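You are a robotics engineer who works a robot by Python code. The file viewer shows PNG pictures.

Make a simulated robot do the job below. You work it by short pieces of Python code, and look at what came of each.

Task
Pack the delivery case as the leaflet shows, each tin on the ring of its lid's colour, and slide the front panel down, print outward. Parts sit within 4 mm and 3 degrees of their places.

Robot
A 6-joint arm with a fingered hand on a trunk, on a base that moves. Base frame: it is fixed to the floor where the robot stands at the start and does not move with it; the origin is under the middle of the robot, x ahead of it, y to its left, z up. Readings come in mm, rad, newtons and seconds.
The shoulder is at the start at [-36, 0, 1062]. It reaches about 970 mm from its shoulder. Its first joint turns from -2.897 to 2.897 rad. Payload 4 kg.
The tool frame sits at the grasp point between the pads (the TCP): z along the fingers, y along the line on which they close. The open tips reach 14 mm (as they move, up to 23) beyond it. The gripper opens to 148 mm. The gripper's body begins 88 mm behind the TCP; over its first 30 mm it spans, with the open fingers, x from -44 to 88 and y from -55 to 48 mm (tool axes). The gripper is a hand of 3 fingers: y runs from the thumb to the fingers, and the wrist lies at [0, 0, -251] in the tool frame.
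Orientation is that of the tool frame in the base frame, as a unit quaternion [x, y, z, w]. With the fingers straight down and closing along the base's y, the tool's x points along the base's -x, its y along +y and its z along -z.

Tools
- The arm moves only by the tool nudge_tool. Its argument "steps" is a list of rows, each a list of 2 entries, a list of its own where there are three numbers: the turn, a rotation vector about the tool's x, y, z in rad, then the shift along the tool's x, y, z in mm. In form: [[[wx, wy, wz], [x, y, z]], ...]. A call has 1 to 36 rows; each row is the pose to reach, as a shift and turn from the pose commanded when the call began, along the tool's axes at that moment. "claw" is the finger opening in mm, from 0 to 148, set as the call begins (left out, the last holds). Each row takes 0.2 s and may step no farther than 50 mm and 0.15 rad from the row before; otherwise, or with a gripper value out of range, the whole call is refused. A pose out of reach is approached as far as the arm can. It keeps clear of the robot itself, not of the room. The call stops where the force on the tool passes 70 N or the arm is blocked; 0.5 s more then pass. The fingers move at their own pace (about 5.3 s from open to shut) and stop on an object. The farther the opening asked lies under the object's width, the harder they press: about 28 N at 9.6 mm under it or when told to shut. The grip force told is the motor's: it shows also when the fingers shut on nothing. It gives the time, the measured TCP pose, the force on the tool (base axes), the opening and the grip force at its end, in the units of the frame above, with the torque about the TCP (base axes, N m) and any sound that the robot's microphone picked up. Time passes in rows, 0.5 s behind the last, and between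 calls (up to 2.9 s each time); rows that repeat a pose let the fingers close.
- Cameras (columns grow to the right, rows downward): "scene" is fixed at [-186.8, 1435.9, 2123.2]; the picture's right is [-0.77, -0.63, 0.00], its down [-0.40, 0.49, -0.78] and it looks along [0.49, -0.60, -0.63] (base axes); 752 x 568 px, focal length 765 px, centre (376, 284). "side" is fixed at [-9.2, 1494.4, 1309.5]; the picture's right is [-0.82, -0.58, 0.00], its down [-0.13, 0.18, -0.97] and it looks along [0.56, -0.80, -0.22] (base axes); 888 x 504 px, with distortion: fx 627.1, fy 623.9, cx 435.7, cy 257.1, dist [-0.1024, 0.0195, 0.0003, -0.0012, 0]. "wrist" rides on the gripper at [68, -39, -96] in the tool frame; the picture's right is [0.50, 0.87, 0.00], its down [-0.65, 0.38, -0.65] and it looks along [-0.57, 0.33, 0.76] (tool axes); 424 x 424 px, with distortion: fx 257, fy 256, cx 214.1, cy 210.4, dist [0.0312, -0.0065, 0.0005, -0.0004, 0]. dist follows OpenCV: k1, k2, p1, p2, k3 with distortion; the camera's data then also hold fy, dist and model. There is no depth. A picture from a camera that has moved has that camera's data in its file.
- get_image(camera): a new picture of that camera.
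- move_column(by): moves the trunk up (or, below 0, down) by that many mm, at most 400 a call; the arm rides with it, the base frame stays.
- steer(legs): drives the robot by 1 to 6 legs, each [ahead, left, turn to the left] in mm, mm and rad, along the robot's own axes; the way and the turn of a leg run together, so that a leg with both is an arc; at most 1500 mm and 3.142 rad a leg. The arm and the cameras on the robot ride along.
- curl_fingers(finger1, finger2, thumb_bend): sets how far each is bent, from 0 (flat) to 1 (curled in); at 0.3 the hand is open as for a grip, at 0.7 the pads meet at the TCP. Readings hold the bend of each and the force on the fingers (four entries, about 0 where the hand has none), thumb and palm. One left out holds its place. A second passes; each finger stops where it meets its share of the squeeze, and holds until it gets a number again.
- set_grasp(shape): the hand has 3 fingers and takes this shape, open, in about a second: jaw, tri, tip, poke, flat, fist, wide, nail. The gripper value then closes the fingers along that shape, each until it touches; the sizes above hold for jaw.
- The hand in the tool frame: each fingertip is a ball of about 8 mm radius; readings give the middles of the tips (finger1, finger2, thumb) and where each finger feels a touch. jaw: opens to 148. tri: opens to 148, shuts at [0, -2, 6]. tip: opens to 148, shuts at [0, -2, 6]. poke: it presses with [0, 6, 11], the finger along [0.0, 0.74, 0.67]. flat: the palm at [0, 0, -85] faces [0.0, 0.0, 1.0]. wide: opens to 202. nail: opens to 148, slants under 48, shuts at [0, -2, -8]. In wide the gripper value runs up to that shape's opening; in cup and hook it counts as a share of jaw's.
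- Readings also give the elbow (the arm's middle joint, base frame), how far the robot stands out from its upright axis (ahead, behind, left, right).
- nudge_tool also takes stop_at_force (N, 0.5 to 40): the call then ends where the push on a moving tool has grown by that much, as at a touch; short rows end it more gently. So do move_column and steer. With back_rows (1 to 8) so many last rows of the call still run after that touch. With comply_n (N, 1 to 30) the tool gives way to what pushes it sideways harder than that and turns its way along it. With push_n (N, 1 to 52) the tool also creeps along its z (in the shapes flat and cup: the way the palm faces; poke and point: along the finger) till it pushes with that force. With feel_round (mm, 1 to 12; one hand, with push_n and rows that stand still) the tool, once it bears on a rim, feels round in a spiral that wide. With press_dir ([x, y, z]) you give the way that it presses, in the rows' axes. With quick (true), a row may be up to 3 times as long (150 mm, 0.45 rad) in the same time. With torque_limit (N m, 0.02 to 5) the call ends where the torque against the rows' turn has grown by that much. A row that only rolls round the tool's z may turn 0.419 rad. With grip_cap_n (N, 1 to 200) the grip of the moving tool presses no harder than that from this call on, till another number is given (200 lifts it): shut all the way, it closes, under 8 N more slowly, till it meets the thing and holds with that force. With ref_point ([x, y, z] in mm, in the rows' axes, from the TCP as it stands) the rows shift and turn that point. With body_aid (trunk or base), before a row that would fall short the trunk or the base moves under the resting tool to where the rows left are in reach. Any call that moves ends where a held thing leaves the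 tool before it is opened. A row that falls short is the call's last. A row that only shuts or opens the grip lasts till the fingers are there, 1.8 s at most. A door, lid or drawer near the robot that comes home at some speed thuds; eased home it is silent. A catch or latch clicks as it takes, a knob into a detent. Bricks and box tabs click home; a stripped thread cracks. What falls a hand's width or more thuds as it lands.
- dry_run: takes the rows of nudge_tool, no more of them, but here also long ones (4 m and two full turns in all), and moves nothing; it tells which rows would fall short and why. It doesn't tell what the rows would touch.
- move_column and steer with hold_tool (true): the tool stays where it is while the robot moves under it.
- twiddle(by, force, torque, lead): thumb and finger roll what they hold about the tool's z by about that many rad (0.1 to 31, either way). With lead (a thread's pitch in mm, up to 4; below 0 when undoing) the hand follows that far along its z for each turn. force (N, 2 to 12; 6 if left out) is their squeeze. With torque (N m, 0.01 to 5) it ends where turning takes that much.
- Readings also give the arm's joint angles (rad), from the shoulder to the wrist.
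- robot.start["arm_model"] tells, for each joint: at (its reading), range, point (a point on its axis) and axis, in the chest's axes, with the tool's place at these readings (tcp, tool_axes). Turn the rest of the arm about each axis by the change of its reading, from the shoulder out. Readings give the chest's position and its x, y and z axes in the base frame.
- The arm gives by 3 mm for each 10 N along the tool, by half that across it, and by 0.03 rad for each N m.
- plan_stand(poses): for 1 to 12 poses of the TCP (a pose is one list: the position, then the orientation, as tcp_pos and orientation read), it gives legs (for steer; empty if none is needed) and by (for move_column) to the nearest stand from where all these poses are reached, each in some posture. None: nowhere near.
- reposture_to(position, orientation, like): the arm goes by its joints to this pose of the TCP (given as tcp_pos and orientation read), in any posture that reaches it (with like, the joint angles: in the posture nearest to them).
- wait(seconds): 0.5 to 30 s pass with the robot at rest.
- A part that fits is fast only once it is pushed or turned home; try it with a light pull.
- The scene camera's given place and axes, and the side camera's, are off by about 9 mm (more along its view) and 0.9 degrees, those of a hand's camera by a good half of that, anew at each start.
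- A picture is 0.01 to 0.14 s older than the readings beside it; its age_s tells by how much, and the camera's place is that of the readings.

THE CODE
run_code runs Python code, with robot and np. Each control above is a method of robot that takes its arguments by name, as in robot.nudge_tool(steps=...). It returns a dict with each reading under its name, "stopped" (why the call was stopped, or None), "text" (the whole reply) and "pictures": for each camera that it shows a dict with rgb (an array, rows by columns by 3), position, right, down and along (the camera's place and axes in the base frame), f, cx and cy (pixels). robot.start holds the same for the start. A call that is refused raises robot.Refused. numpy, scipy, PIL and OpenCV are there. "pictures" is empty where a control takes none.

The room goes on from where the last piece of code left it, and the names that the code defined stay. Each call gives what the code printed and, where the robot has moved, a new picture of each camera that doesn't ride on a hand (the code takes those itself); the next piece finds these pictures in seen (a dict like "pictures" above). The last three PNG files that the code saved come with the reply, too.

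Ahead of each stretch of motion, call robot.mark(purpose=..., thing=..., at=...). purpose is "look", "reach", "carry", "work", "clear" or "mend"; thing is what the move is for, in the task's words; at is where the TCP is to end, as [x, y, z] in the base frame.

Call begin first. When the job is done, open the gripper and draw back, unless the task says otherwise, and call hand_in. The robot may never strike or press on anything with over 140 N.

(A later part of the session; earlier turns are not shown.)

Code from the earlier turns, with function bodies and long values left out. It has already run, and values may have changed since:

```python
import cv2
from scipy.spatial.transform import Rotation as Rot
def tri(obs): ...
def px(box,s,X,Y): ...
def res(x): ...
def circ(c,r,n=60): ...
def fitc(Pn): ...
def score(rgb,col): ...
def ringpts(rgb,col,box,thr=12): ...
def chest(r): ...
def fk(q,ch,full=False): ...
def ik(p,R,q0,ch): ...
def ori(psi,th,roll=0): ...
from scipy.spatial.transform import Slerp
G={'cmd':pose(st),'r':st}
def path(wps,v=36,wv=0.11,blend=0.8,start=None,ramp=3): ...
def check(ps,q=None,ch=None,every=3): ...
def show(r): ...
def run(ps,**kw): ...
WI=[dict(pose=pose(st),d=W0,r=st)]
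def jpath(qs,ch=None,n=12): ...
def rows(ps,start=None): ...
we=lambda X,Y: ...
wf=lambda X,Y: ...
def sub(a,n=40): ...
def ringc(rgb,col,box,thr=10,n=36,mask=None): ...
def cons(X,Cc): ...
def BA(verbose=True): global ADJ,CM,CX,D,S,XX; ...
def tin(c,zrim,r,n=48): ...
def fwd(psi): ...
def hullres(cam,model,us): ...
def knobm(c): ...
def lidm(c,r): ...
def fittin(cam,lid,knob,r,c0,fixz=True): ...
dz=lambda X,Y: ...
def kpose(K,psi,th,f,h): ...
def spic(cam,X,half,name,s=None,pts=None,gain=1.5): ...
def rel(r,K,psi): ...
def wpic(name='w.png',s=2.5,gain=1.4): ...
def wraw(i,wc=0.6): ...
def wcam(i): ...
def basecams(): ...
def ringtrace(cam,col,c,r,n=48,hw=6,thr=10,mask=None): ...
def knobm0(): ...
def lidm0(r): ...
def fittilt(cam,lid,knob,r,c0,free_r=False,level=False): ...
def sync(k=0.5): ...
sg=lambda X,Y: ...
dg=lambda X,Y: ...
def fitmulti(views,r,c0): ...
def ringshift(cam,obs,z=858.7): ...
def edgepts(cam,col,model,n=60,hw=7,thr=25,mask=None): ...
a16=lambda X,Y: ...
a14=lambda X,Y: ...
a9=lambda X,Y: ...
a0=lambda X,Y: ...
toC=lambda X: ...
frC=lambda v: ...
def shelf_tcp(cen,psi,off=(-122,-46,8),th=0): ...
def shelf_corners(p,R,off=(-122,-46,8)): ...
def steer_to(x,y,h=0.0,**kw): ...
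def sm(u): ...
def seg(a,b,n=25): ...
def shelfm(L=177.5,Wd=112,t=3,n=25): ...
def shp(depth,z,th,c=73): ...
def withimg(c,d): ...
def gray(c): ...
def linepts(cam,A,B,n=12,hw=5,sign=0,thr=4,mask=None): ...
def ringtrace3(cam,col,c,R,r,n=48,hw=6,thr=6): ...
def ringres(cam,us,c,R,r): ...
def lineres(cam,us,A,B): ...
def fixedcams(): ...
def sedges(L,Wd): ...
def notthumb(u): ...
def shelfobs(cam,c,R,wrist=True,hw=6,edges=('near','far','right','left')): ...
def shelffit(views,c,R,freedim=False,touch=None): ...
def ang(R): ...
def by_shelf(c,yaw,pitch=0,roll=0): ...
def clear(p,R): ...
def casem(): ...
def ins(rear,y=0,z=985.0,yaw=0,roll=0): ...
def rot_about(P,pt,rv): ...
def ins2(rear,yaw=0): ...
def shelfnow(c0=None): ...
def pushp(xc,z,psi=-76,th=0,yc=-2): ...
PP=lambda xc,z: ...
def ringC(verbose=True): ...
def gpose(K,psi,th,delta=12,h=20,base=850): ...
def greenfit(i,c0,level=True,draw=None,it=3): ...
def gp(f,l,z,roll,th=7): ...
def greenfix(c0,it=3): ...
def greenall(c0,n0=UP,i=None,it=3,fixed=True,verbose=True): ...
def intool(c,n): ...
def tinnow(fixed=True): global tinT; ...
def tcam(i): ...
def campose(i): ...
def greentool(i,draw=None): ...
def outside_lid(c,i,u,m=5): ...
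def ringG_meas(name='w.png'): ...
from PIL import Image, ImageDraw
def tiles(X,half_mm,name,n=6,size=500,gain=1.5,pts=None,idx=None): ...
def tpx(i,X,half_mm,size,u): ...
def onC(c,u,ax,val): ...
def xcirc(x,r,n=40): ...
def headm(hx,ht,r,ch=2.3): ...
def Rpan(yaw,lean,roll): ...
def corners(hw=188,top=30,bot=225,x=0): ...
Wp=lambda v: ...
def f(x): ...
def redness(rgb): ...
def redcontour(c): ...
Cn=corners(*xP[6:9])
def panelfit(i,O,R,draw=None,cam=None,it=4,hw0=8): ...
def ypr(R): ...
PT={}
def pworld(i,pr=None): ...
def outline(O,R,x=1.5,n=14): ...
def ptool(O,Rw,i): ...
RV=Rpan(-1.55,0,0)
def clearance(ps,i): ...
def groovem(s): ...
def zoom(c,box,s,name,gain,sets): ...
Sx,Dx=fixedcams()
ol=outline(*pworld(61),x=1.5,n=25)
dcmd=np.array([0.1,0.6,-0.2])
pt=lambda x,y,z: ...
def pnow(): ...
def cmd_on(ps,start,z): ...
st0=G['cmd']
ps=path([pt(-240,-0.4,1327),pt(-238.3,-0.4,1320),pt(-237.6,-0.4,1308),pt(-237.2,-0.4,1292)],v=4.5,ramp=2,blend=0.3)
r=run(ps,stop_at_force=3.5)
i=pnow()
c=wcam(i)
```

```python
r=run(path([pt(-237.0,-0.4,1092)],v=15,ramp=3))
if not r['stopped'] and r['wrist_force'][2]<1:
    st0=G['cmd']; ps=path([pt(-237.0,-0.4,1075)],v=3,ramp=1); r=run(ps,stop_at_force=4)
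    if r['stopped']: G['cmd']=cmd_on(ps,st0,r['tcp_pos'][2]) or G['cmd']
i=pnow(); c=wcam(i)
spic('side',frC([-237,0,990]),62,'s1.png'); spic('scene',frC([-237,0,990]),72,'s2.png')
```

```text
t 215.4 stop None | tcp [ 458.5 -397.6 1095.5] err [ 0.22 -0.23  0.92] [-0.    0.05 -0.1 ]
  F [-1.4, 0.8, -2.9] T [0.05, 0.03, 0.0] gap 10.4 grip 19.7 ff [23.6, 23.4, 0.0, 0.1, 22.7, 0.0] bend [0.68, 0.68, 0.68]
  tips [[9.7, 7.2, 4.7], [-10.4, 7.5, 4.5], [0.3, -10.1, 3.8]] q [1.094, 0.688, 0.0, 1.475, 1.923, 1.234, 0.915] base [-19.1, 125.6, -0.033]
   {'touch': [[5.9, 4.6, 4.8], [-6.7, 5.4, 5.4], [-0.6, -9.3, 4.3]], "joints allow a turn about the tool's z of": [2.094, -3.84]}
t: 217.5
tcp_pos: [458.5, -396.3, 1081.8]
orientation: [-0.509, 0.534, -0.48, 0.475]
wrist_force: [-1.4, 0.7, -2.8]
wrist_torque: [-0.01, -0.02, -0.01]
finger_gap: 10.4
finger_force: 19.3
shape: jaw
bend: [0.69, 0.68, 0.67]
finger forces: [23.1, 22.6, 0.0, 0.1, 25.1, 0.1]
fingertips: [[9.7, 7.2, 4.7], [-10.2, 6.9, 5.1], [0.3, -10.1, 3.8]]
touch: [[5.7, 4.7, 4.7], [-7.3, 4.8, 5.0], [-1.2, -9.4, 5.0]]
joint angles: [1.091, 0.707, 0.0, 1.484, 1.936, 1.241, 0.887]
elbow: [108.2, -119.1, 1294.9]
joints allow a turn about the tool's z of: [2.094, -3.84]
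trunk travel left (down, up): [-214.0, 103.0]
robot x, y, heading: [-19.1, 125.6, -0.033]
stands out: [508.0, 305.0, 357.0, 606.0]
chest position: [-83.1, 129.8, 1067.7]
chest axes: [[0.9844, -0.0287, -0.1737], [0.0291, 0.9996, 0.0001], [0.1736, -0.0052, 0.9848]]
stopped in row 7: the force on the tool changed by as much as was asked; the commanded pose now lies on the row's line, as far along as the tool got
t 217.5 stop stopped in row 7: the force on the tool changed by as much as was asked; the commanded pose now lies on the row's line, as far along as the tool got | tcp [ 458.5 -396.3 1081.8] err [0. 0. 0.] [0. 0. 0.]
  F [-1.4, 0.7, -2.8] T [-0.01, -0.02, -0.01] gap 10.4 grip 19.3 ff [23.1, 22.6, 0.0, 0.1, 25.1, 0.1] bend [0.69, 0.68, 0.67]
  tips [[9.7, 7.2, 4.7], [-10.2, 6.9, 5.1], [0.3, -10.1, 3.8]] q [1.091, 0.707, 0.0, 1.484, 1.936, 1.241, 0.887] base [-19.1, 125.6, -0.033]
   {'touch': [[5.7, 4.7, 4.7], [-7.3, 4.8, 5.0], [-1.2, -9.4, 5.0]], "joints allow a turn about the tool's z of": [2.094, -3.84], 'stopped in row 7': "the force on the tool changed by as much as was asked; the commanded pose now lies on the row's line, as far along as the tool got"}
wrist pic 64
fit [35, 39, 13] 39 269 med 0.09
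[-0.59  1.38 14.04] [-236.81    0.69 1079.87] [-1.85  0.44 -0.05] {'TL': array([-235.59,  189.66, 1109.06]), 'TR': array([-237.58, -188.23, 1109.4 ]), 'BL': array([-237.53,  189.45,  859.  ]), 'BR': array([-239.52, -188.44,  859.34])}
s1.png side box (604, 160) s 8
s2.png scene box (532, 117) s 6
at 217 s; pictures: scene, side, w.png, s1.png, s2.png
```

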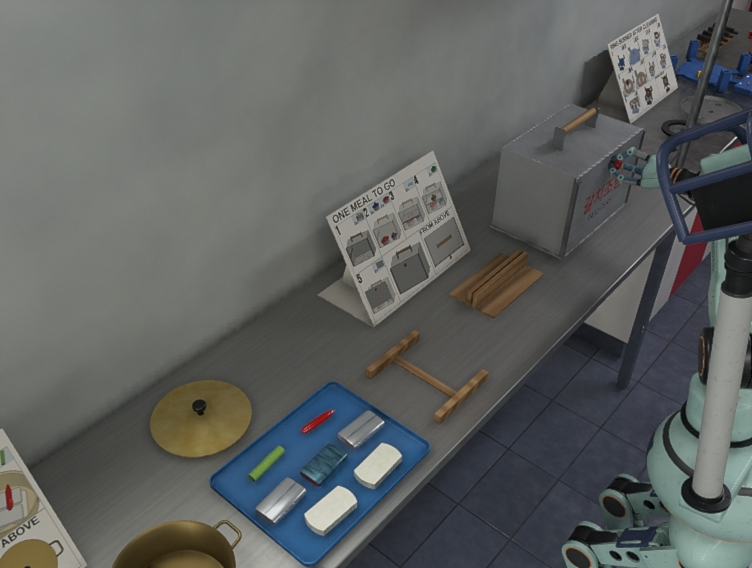

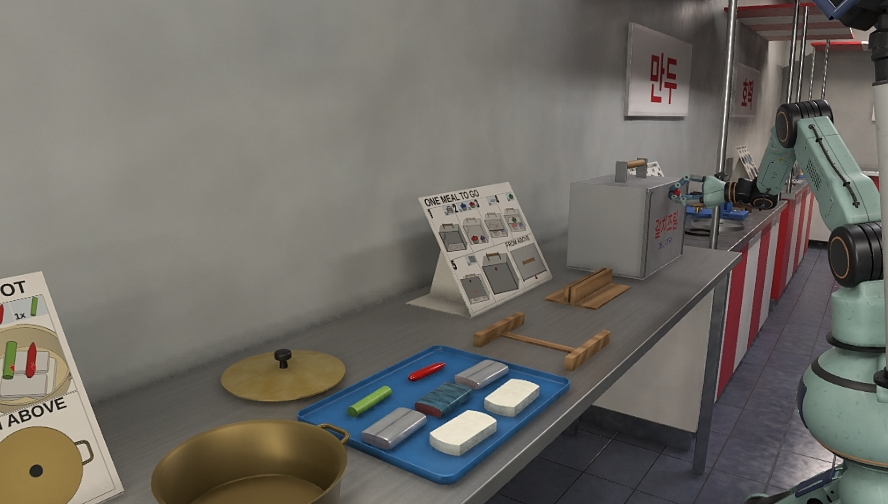

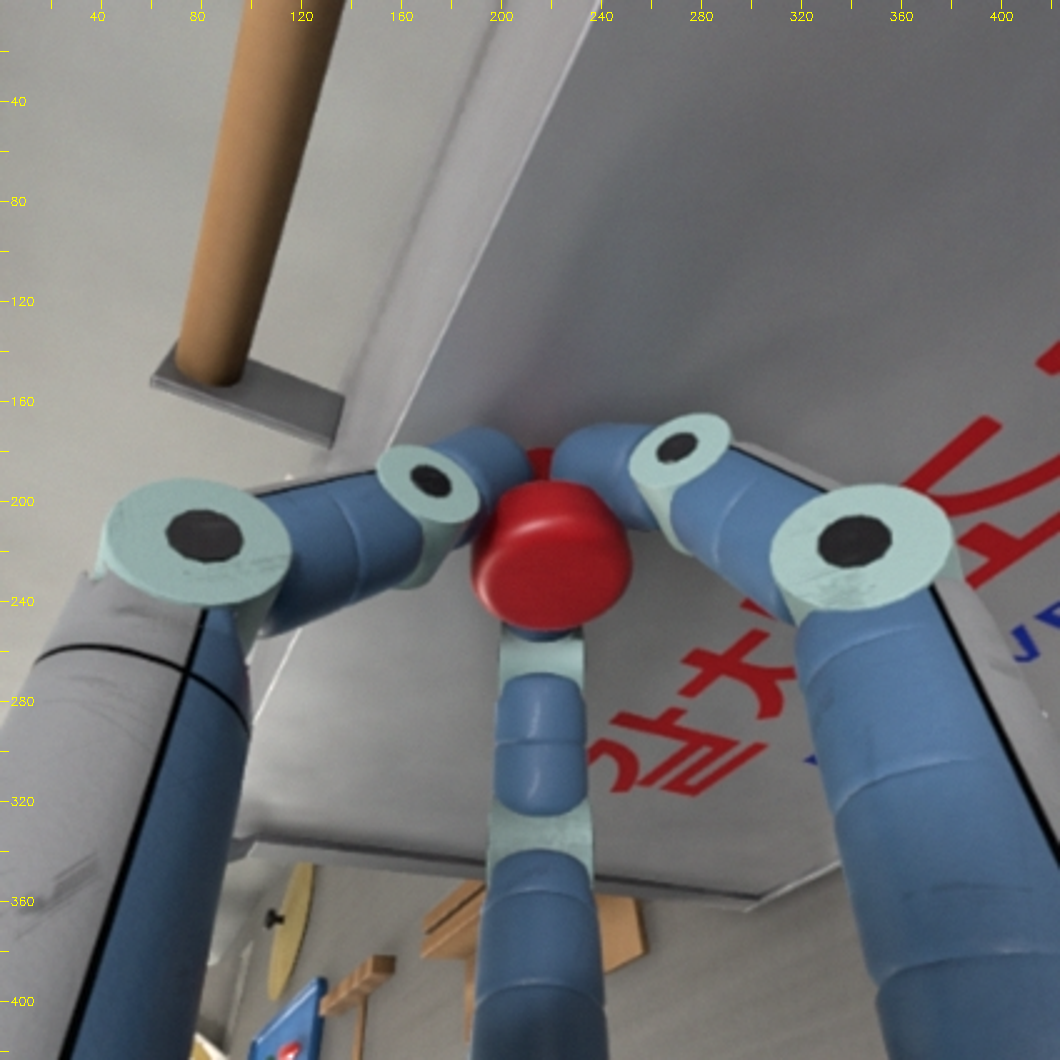

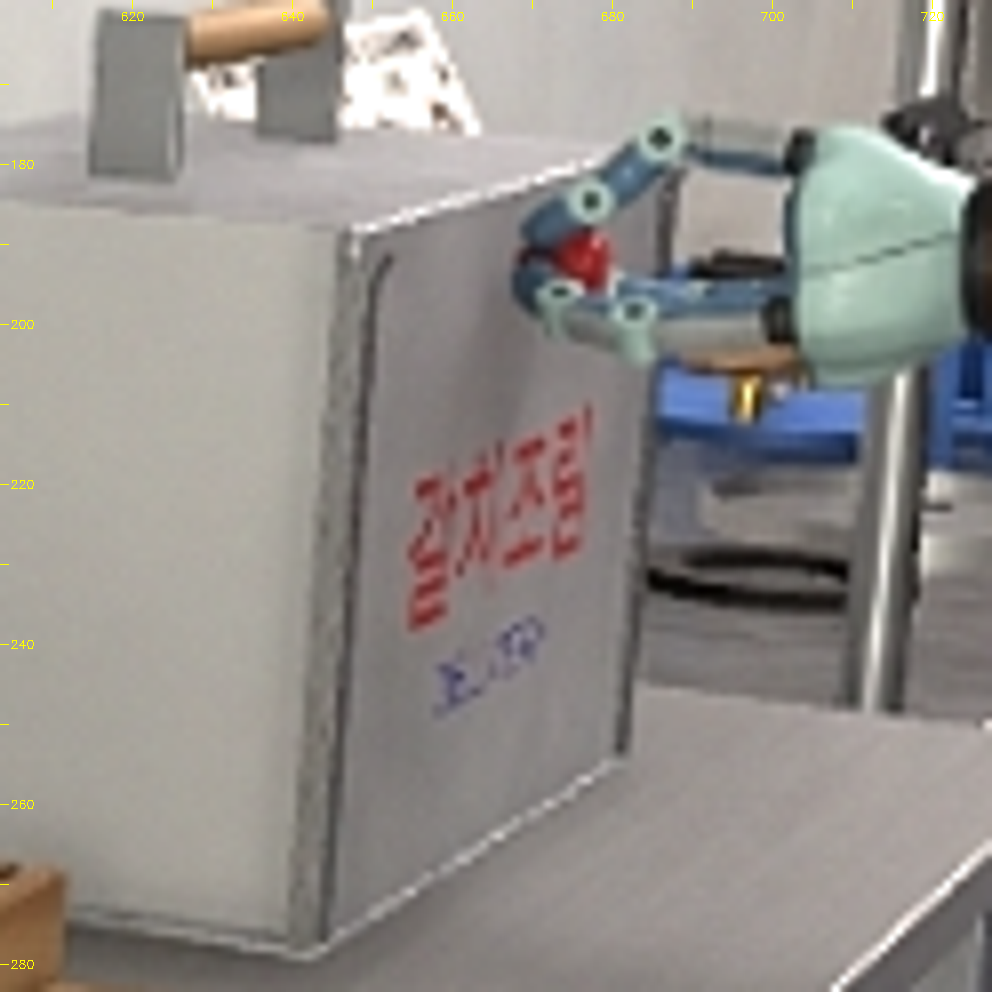

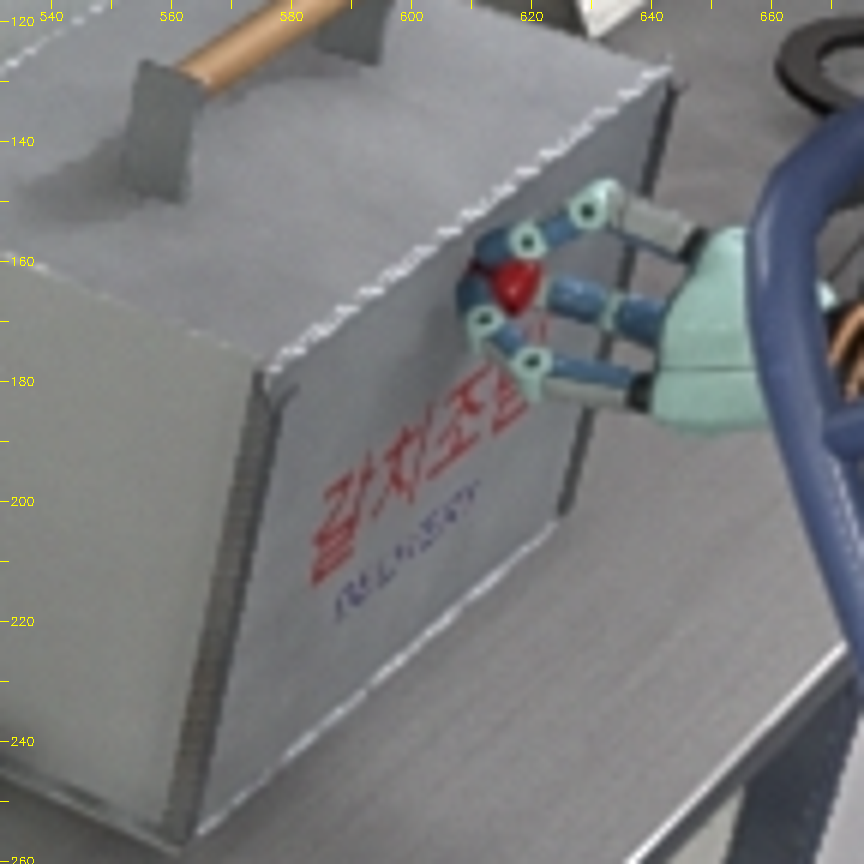

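```python
p,R=G['cmd']; pe=p-130*fwd(-1.55)+[0,0,15]
robot.mark(purpose='clear',thing='front panel',at=[float(v) for v in pe])
r=run([(p-0.5*fwd(-1.55)+[0,0,-1.2],R)]*4,claw=56)
if r['stopped'] or r['finger_gap']<36: r=run([G['cmd']]*2,claw=56)
if r['finger_gap']>=36:
    p,R=G['cmd']; r=run(path([(p-35*fwd(-1.55),R),(pe,R)],v=26,ramp=3))
wpic('w.png'); spic('side',frC([-237,0,990]),62,'s1.png'); spic('scene',frC([-237,0,990]),72,'s2.png')
```

```text
t 218.7 stop None | tcp [ 457.7 -395.8 1081.3] err [-0.08  1.56  0.7 ] [ 0.11 -0.07 -0.1 ]
  F [0.6, 0.1, 0.4] T [0.0, 0.0, -0.03] gap 63.5 grip 0.0 ff [0.0, 0.0, 0.0, 0.0, 0.0, 0.1] bend [0.55, 0.55, 0.51]
  tips [[31.1, 17.8, 6.2], [-30.8, 18.2, 6.0], [0.1, -42.3, 5.7]] q [1.093, 0.709, 0.0, 1.485, 1.936, 1.243, 0.883] base [-19.0, 125.6, -0.033]
   {'mean force': [-0.1, 0.29, 0.3], "joints allow a turn about the tool's z of": [2.094, -3.84]}
t 221.0 stop None | tcp [ 329.3 -393.4 1096.5] err [ 0.98  0.46 -0.3 ] [-0.    0.05 -0.1 ]
  F [0.8, -0.3, -0.9] T [0.01, 0.01, 0.0] gap 56.5 grip 0.0 ff [0.1, 0.1, 0.0, 0.0, 0.0, 0.1] bend [0.55, 0.55, 0.55]
  tips [[31.1, 17.8, 6.2], [-30.8, 18.2, 6.0], [-0.2, -36.1, 5.7]] q [1.312, 0.614, 0.0, 1.686, 1.81, 1.438, 0.831] base [-19.1, 125.6, -0.033]
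   {"joints allow a turn about the tool's z of": [2.094, -3.84]}
wrist pic 65
s1.png side box (604, 160) s 8
s2.png scene box (532, 117) s 6
at 221 s; pictures: scene, side, w.png, s1.png, s2.png
```

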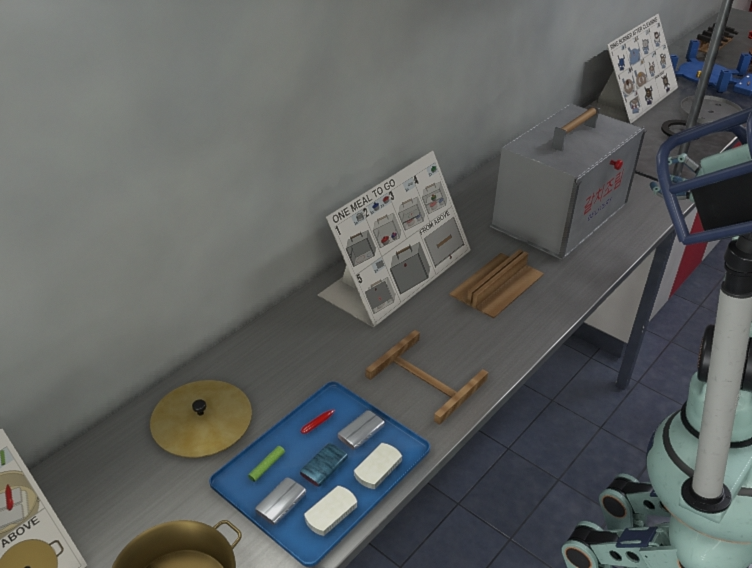

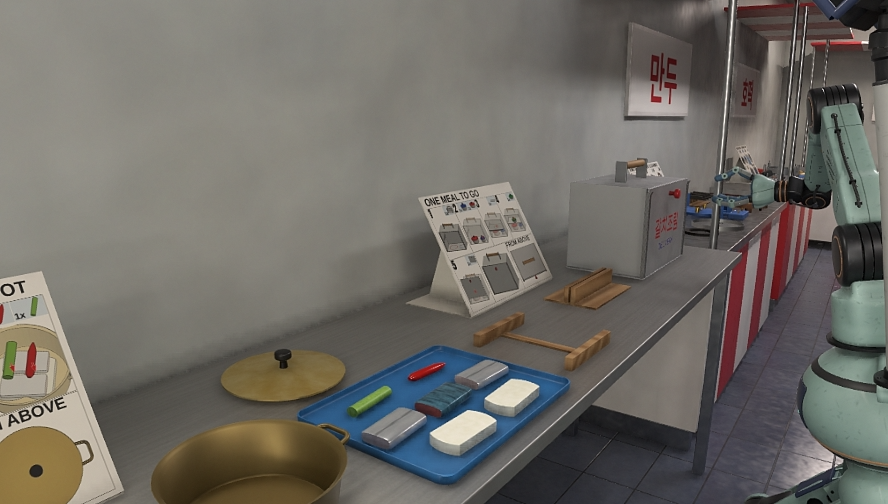

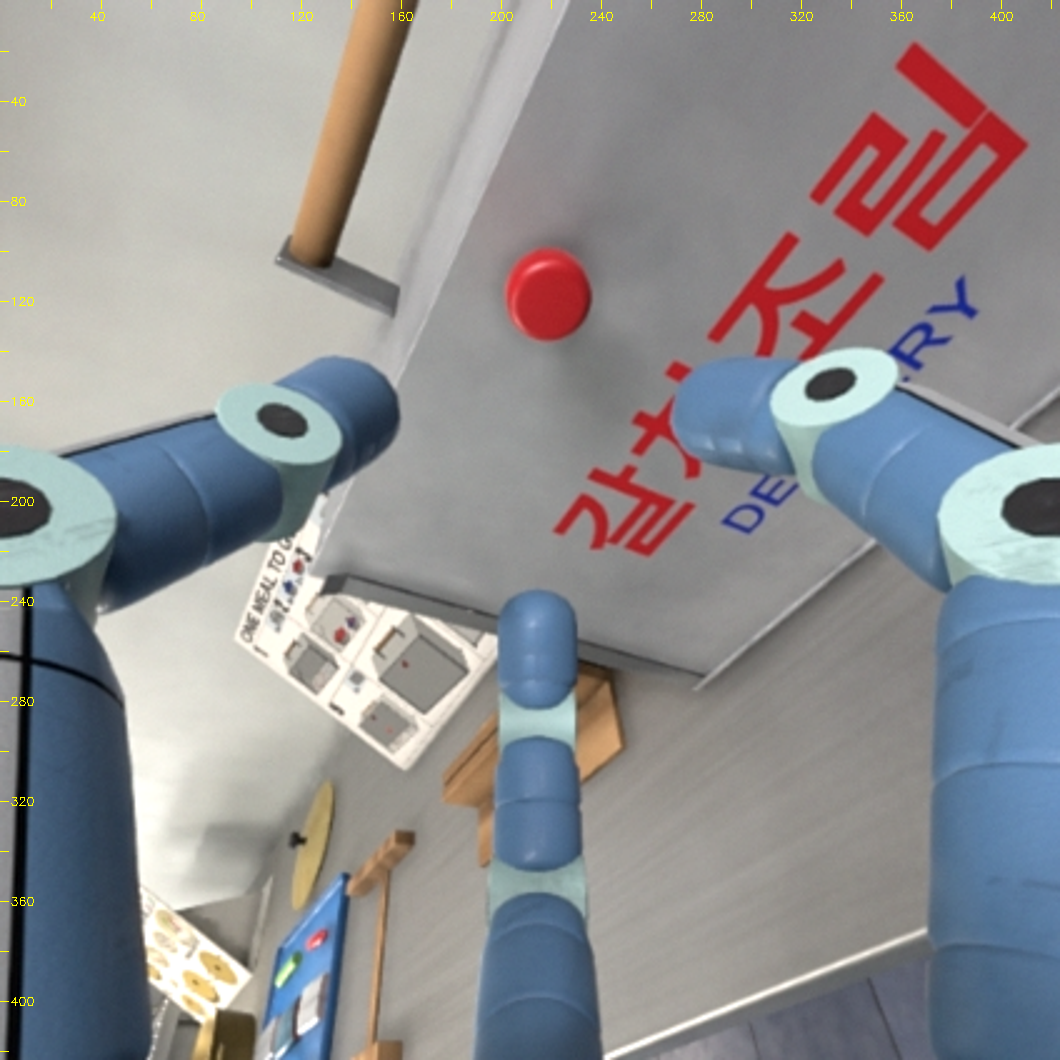

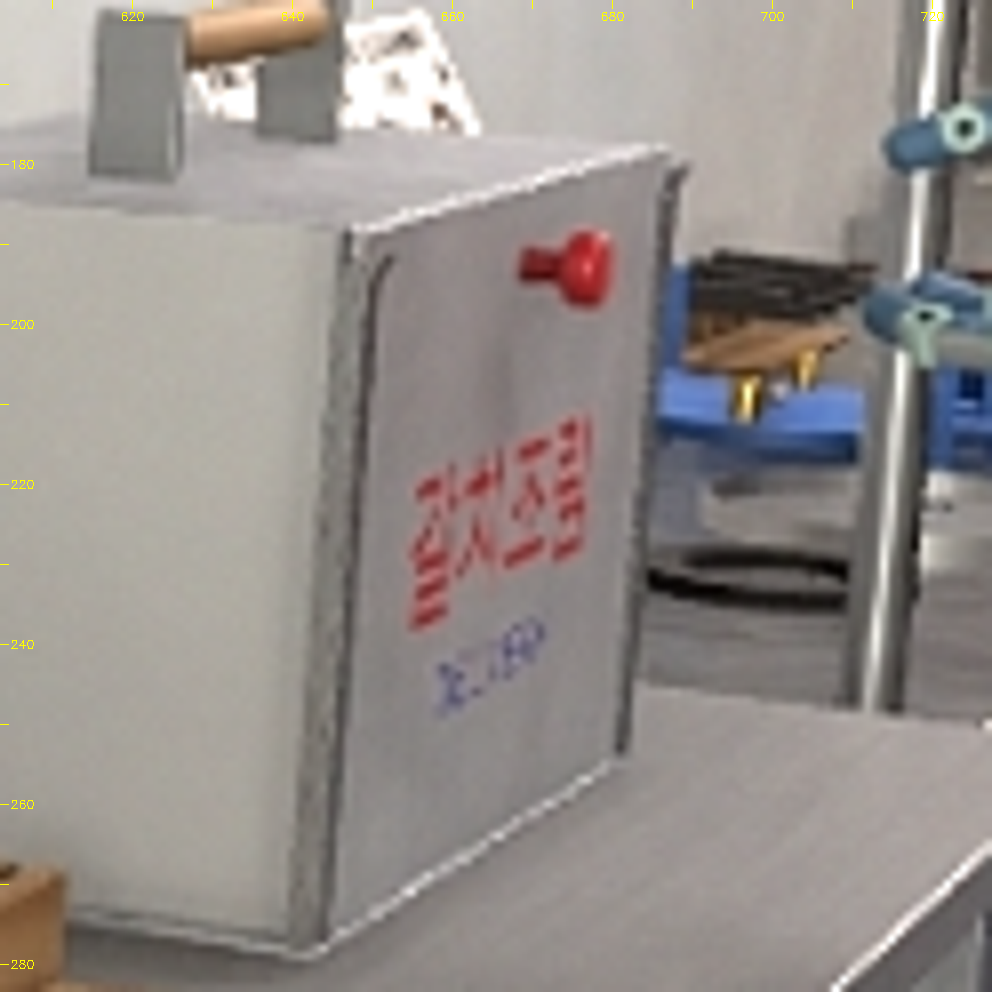

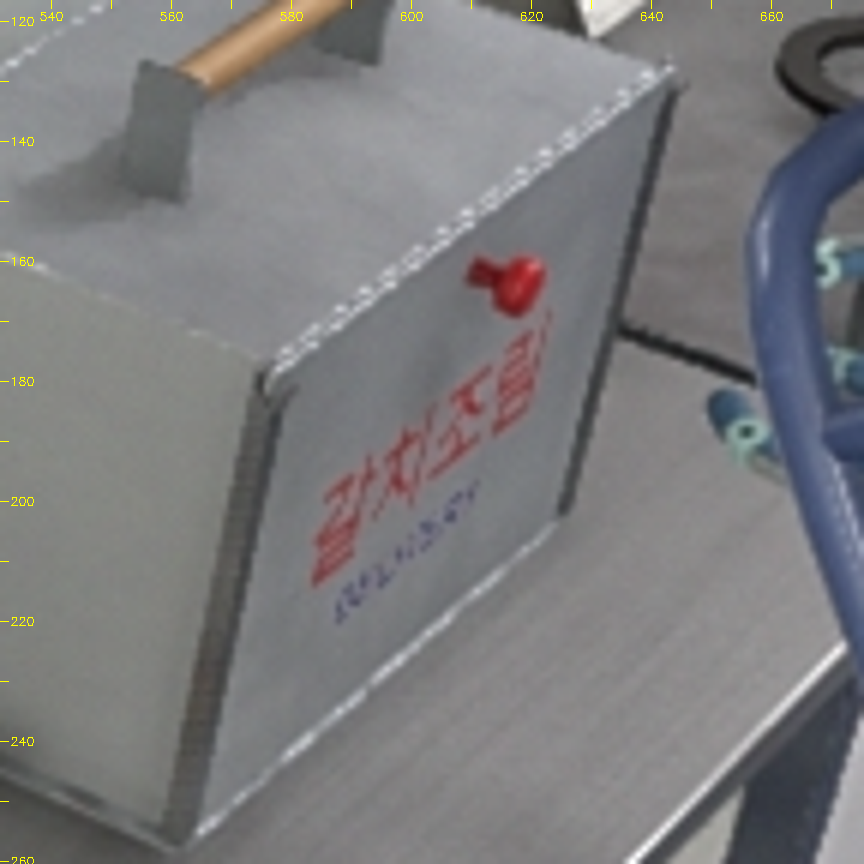

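```python
for cam in ('scene','side'):
    a=robot.start['pictures'][cam]['rgb']; b=robot.get_image(camera=cam)['pictures'][cam]['rgb']
    d=np.clip(128+2*(b.astype(float)*a.mean()/b.mean()-a),0,255).astype(np.uint8); Image.fromarray(np.r_[a,d]).save(cam+'_d.png')
c=wcam(65); Sx,Dx=fixedcams()
X,e=tri([(c,np.array(wf(549,294))),(Dx,np.array(px((604,160),8,585,268))),(Sx,np.array(px((532,117),6,519,285)))]); print('knob head',toC(X),e)
print('top-left corner',onC(c,wf(308,574),0,-238))
```

```text
knob head [-260.53    0.74 1079.98] [0.19 0.32 0.35]
top-left corner [-238.    188.5  1109.55]
at 221 s; pictures: scene_d.png, side_d.png
```

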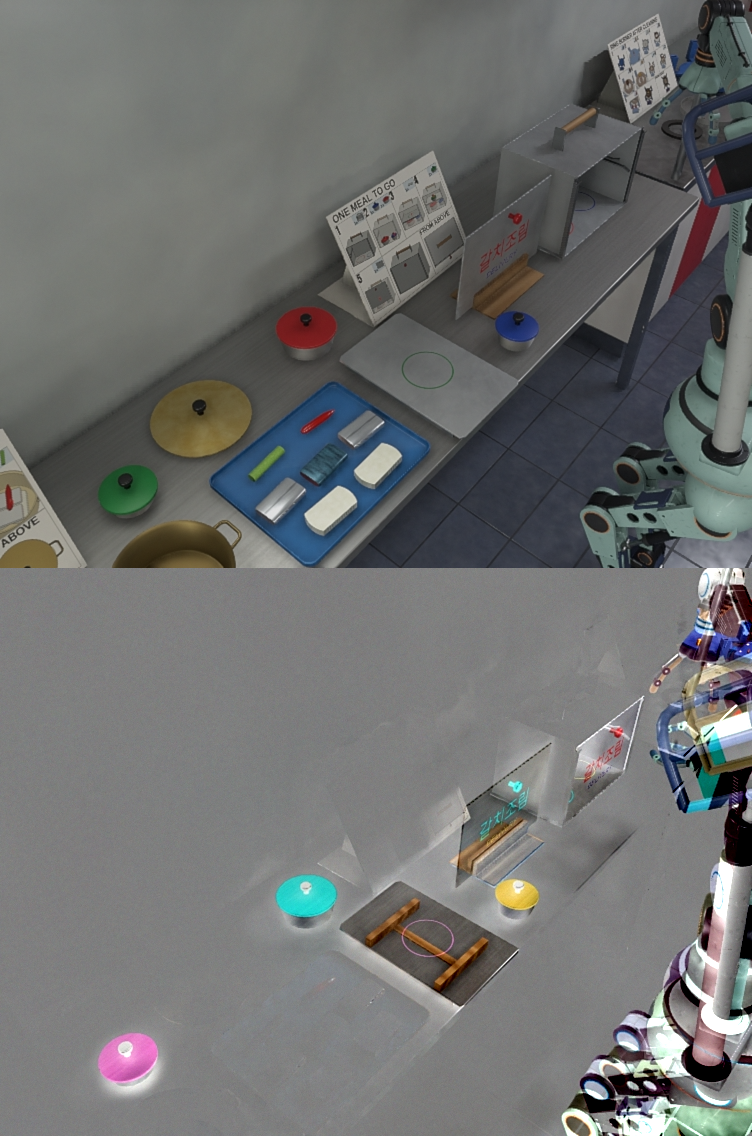

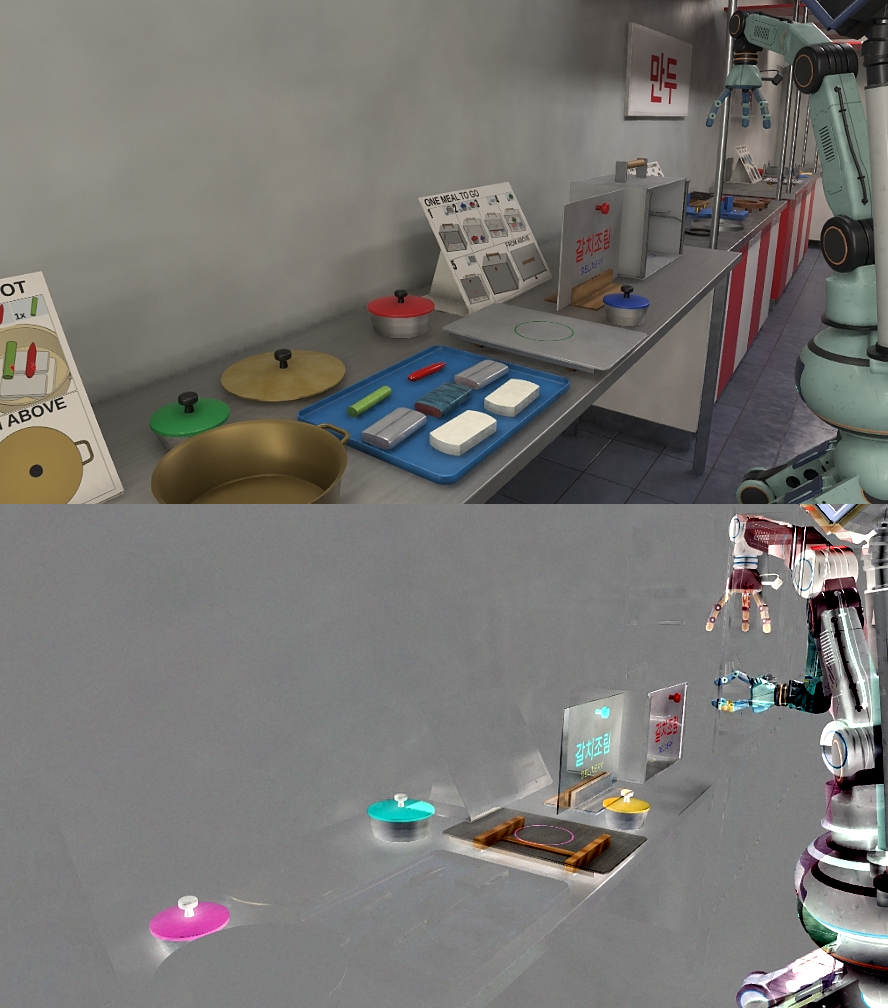

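Request:
hand_in()

```text
Handed in.
```

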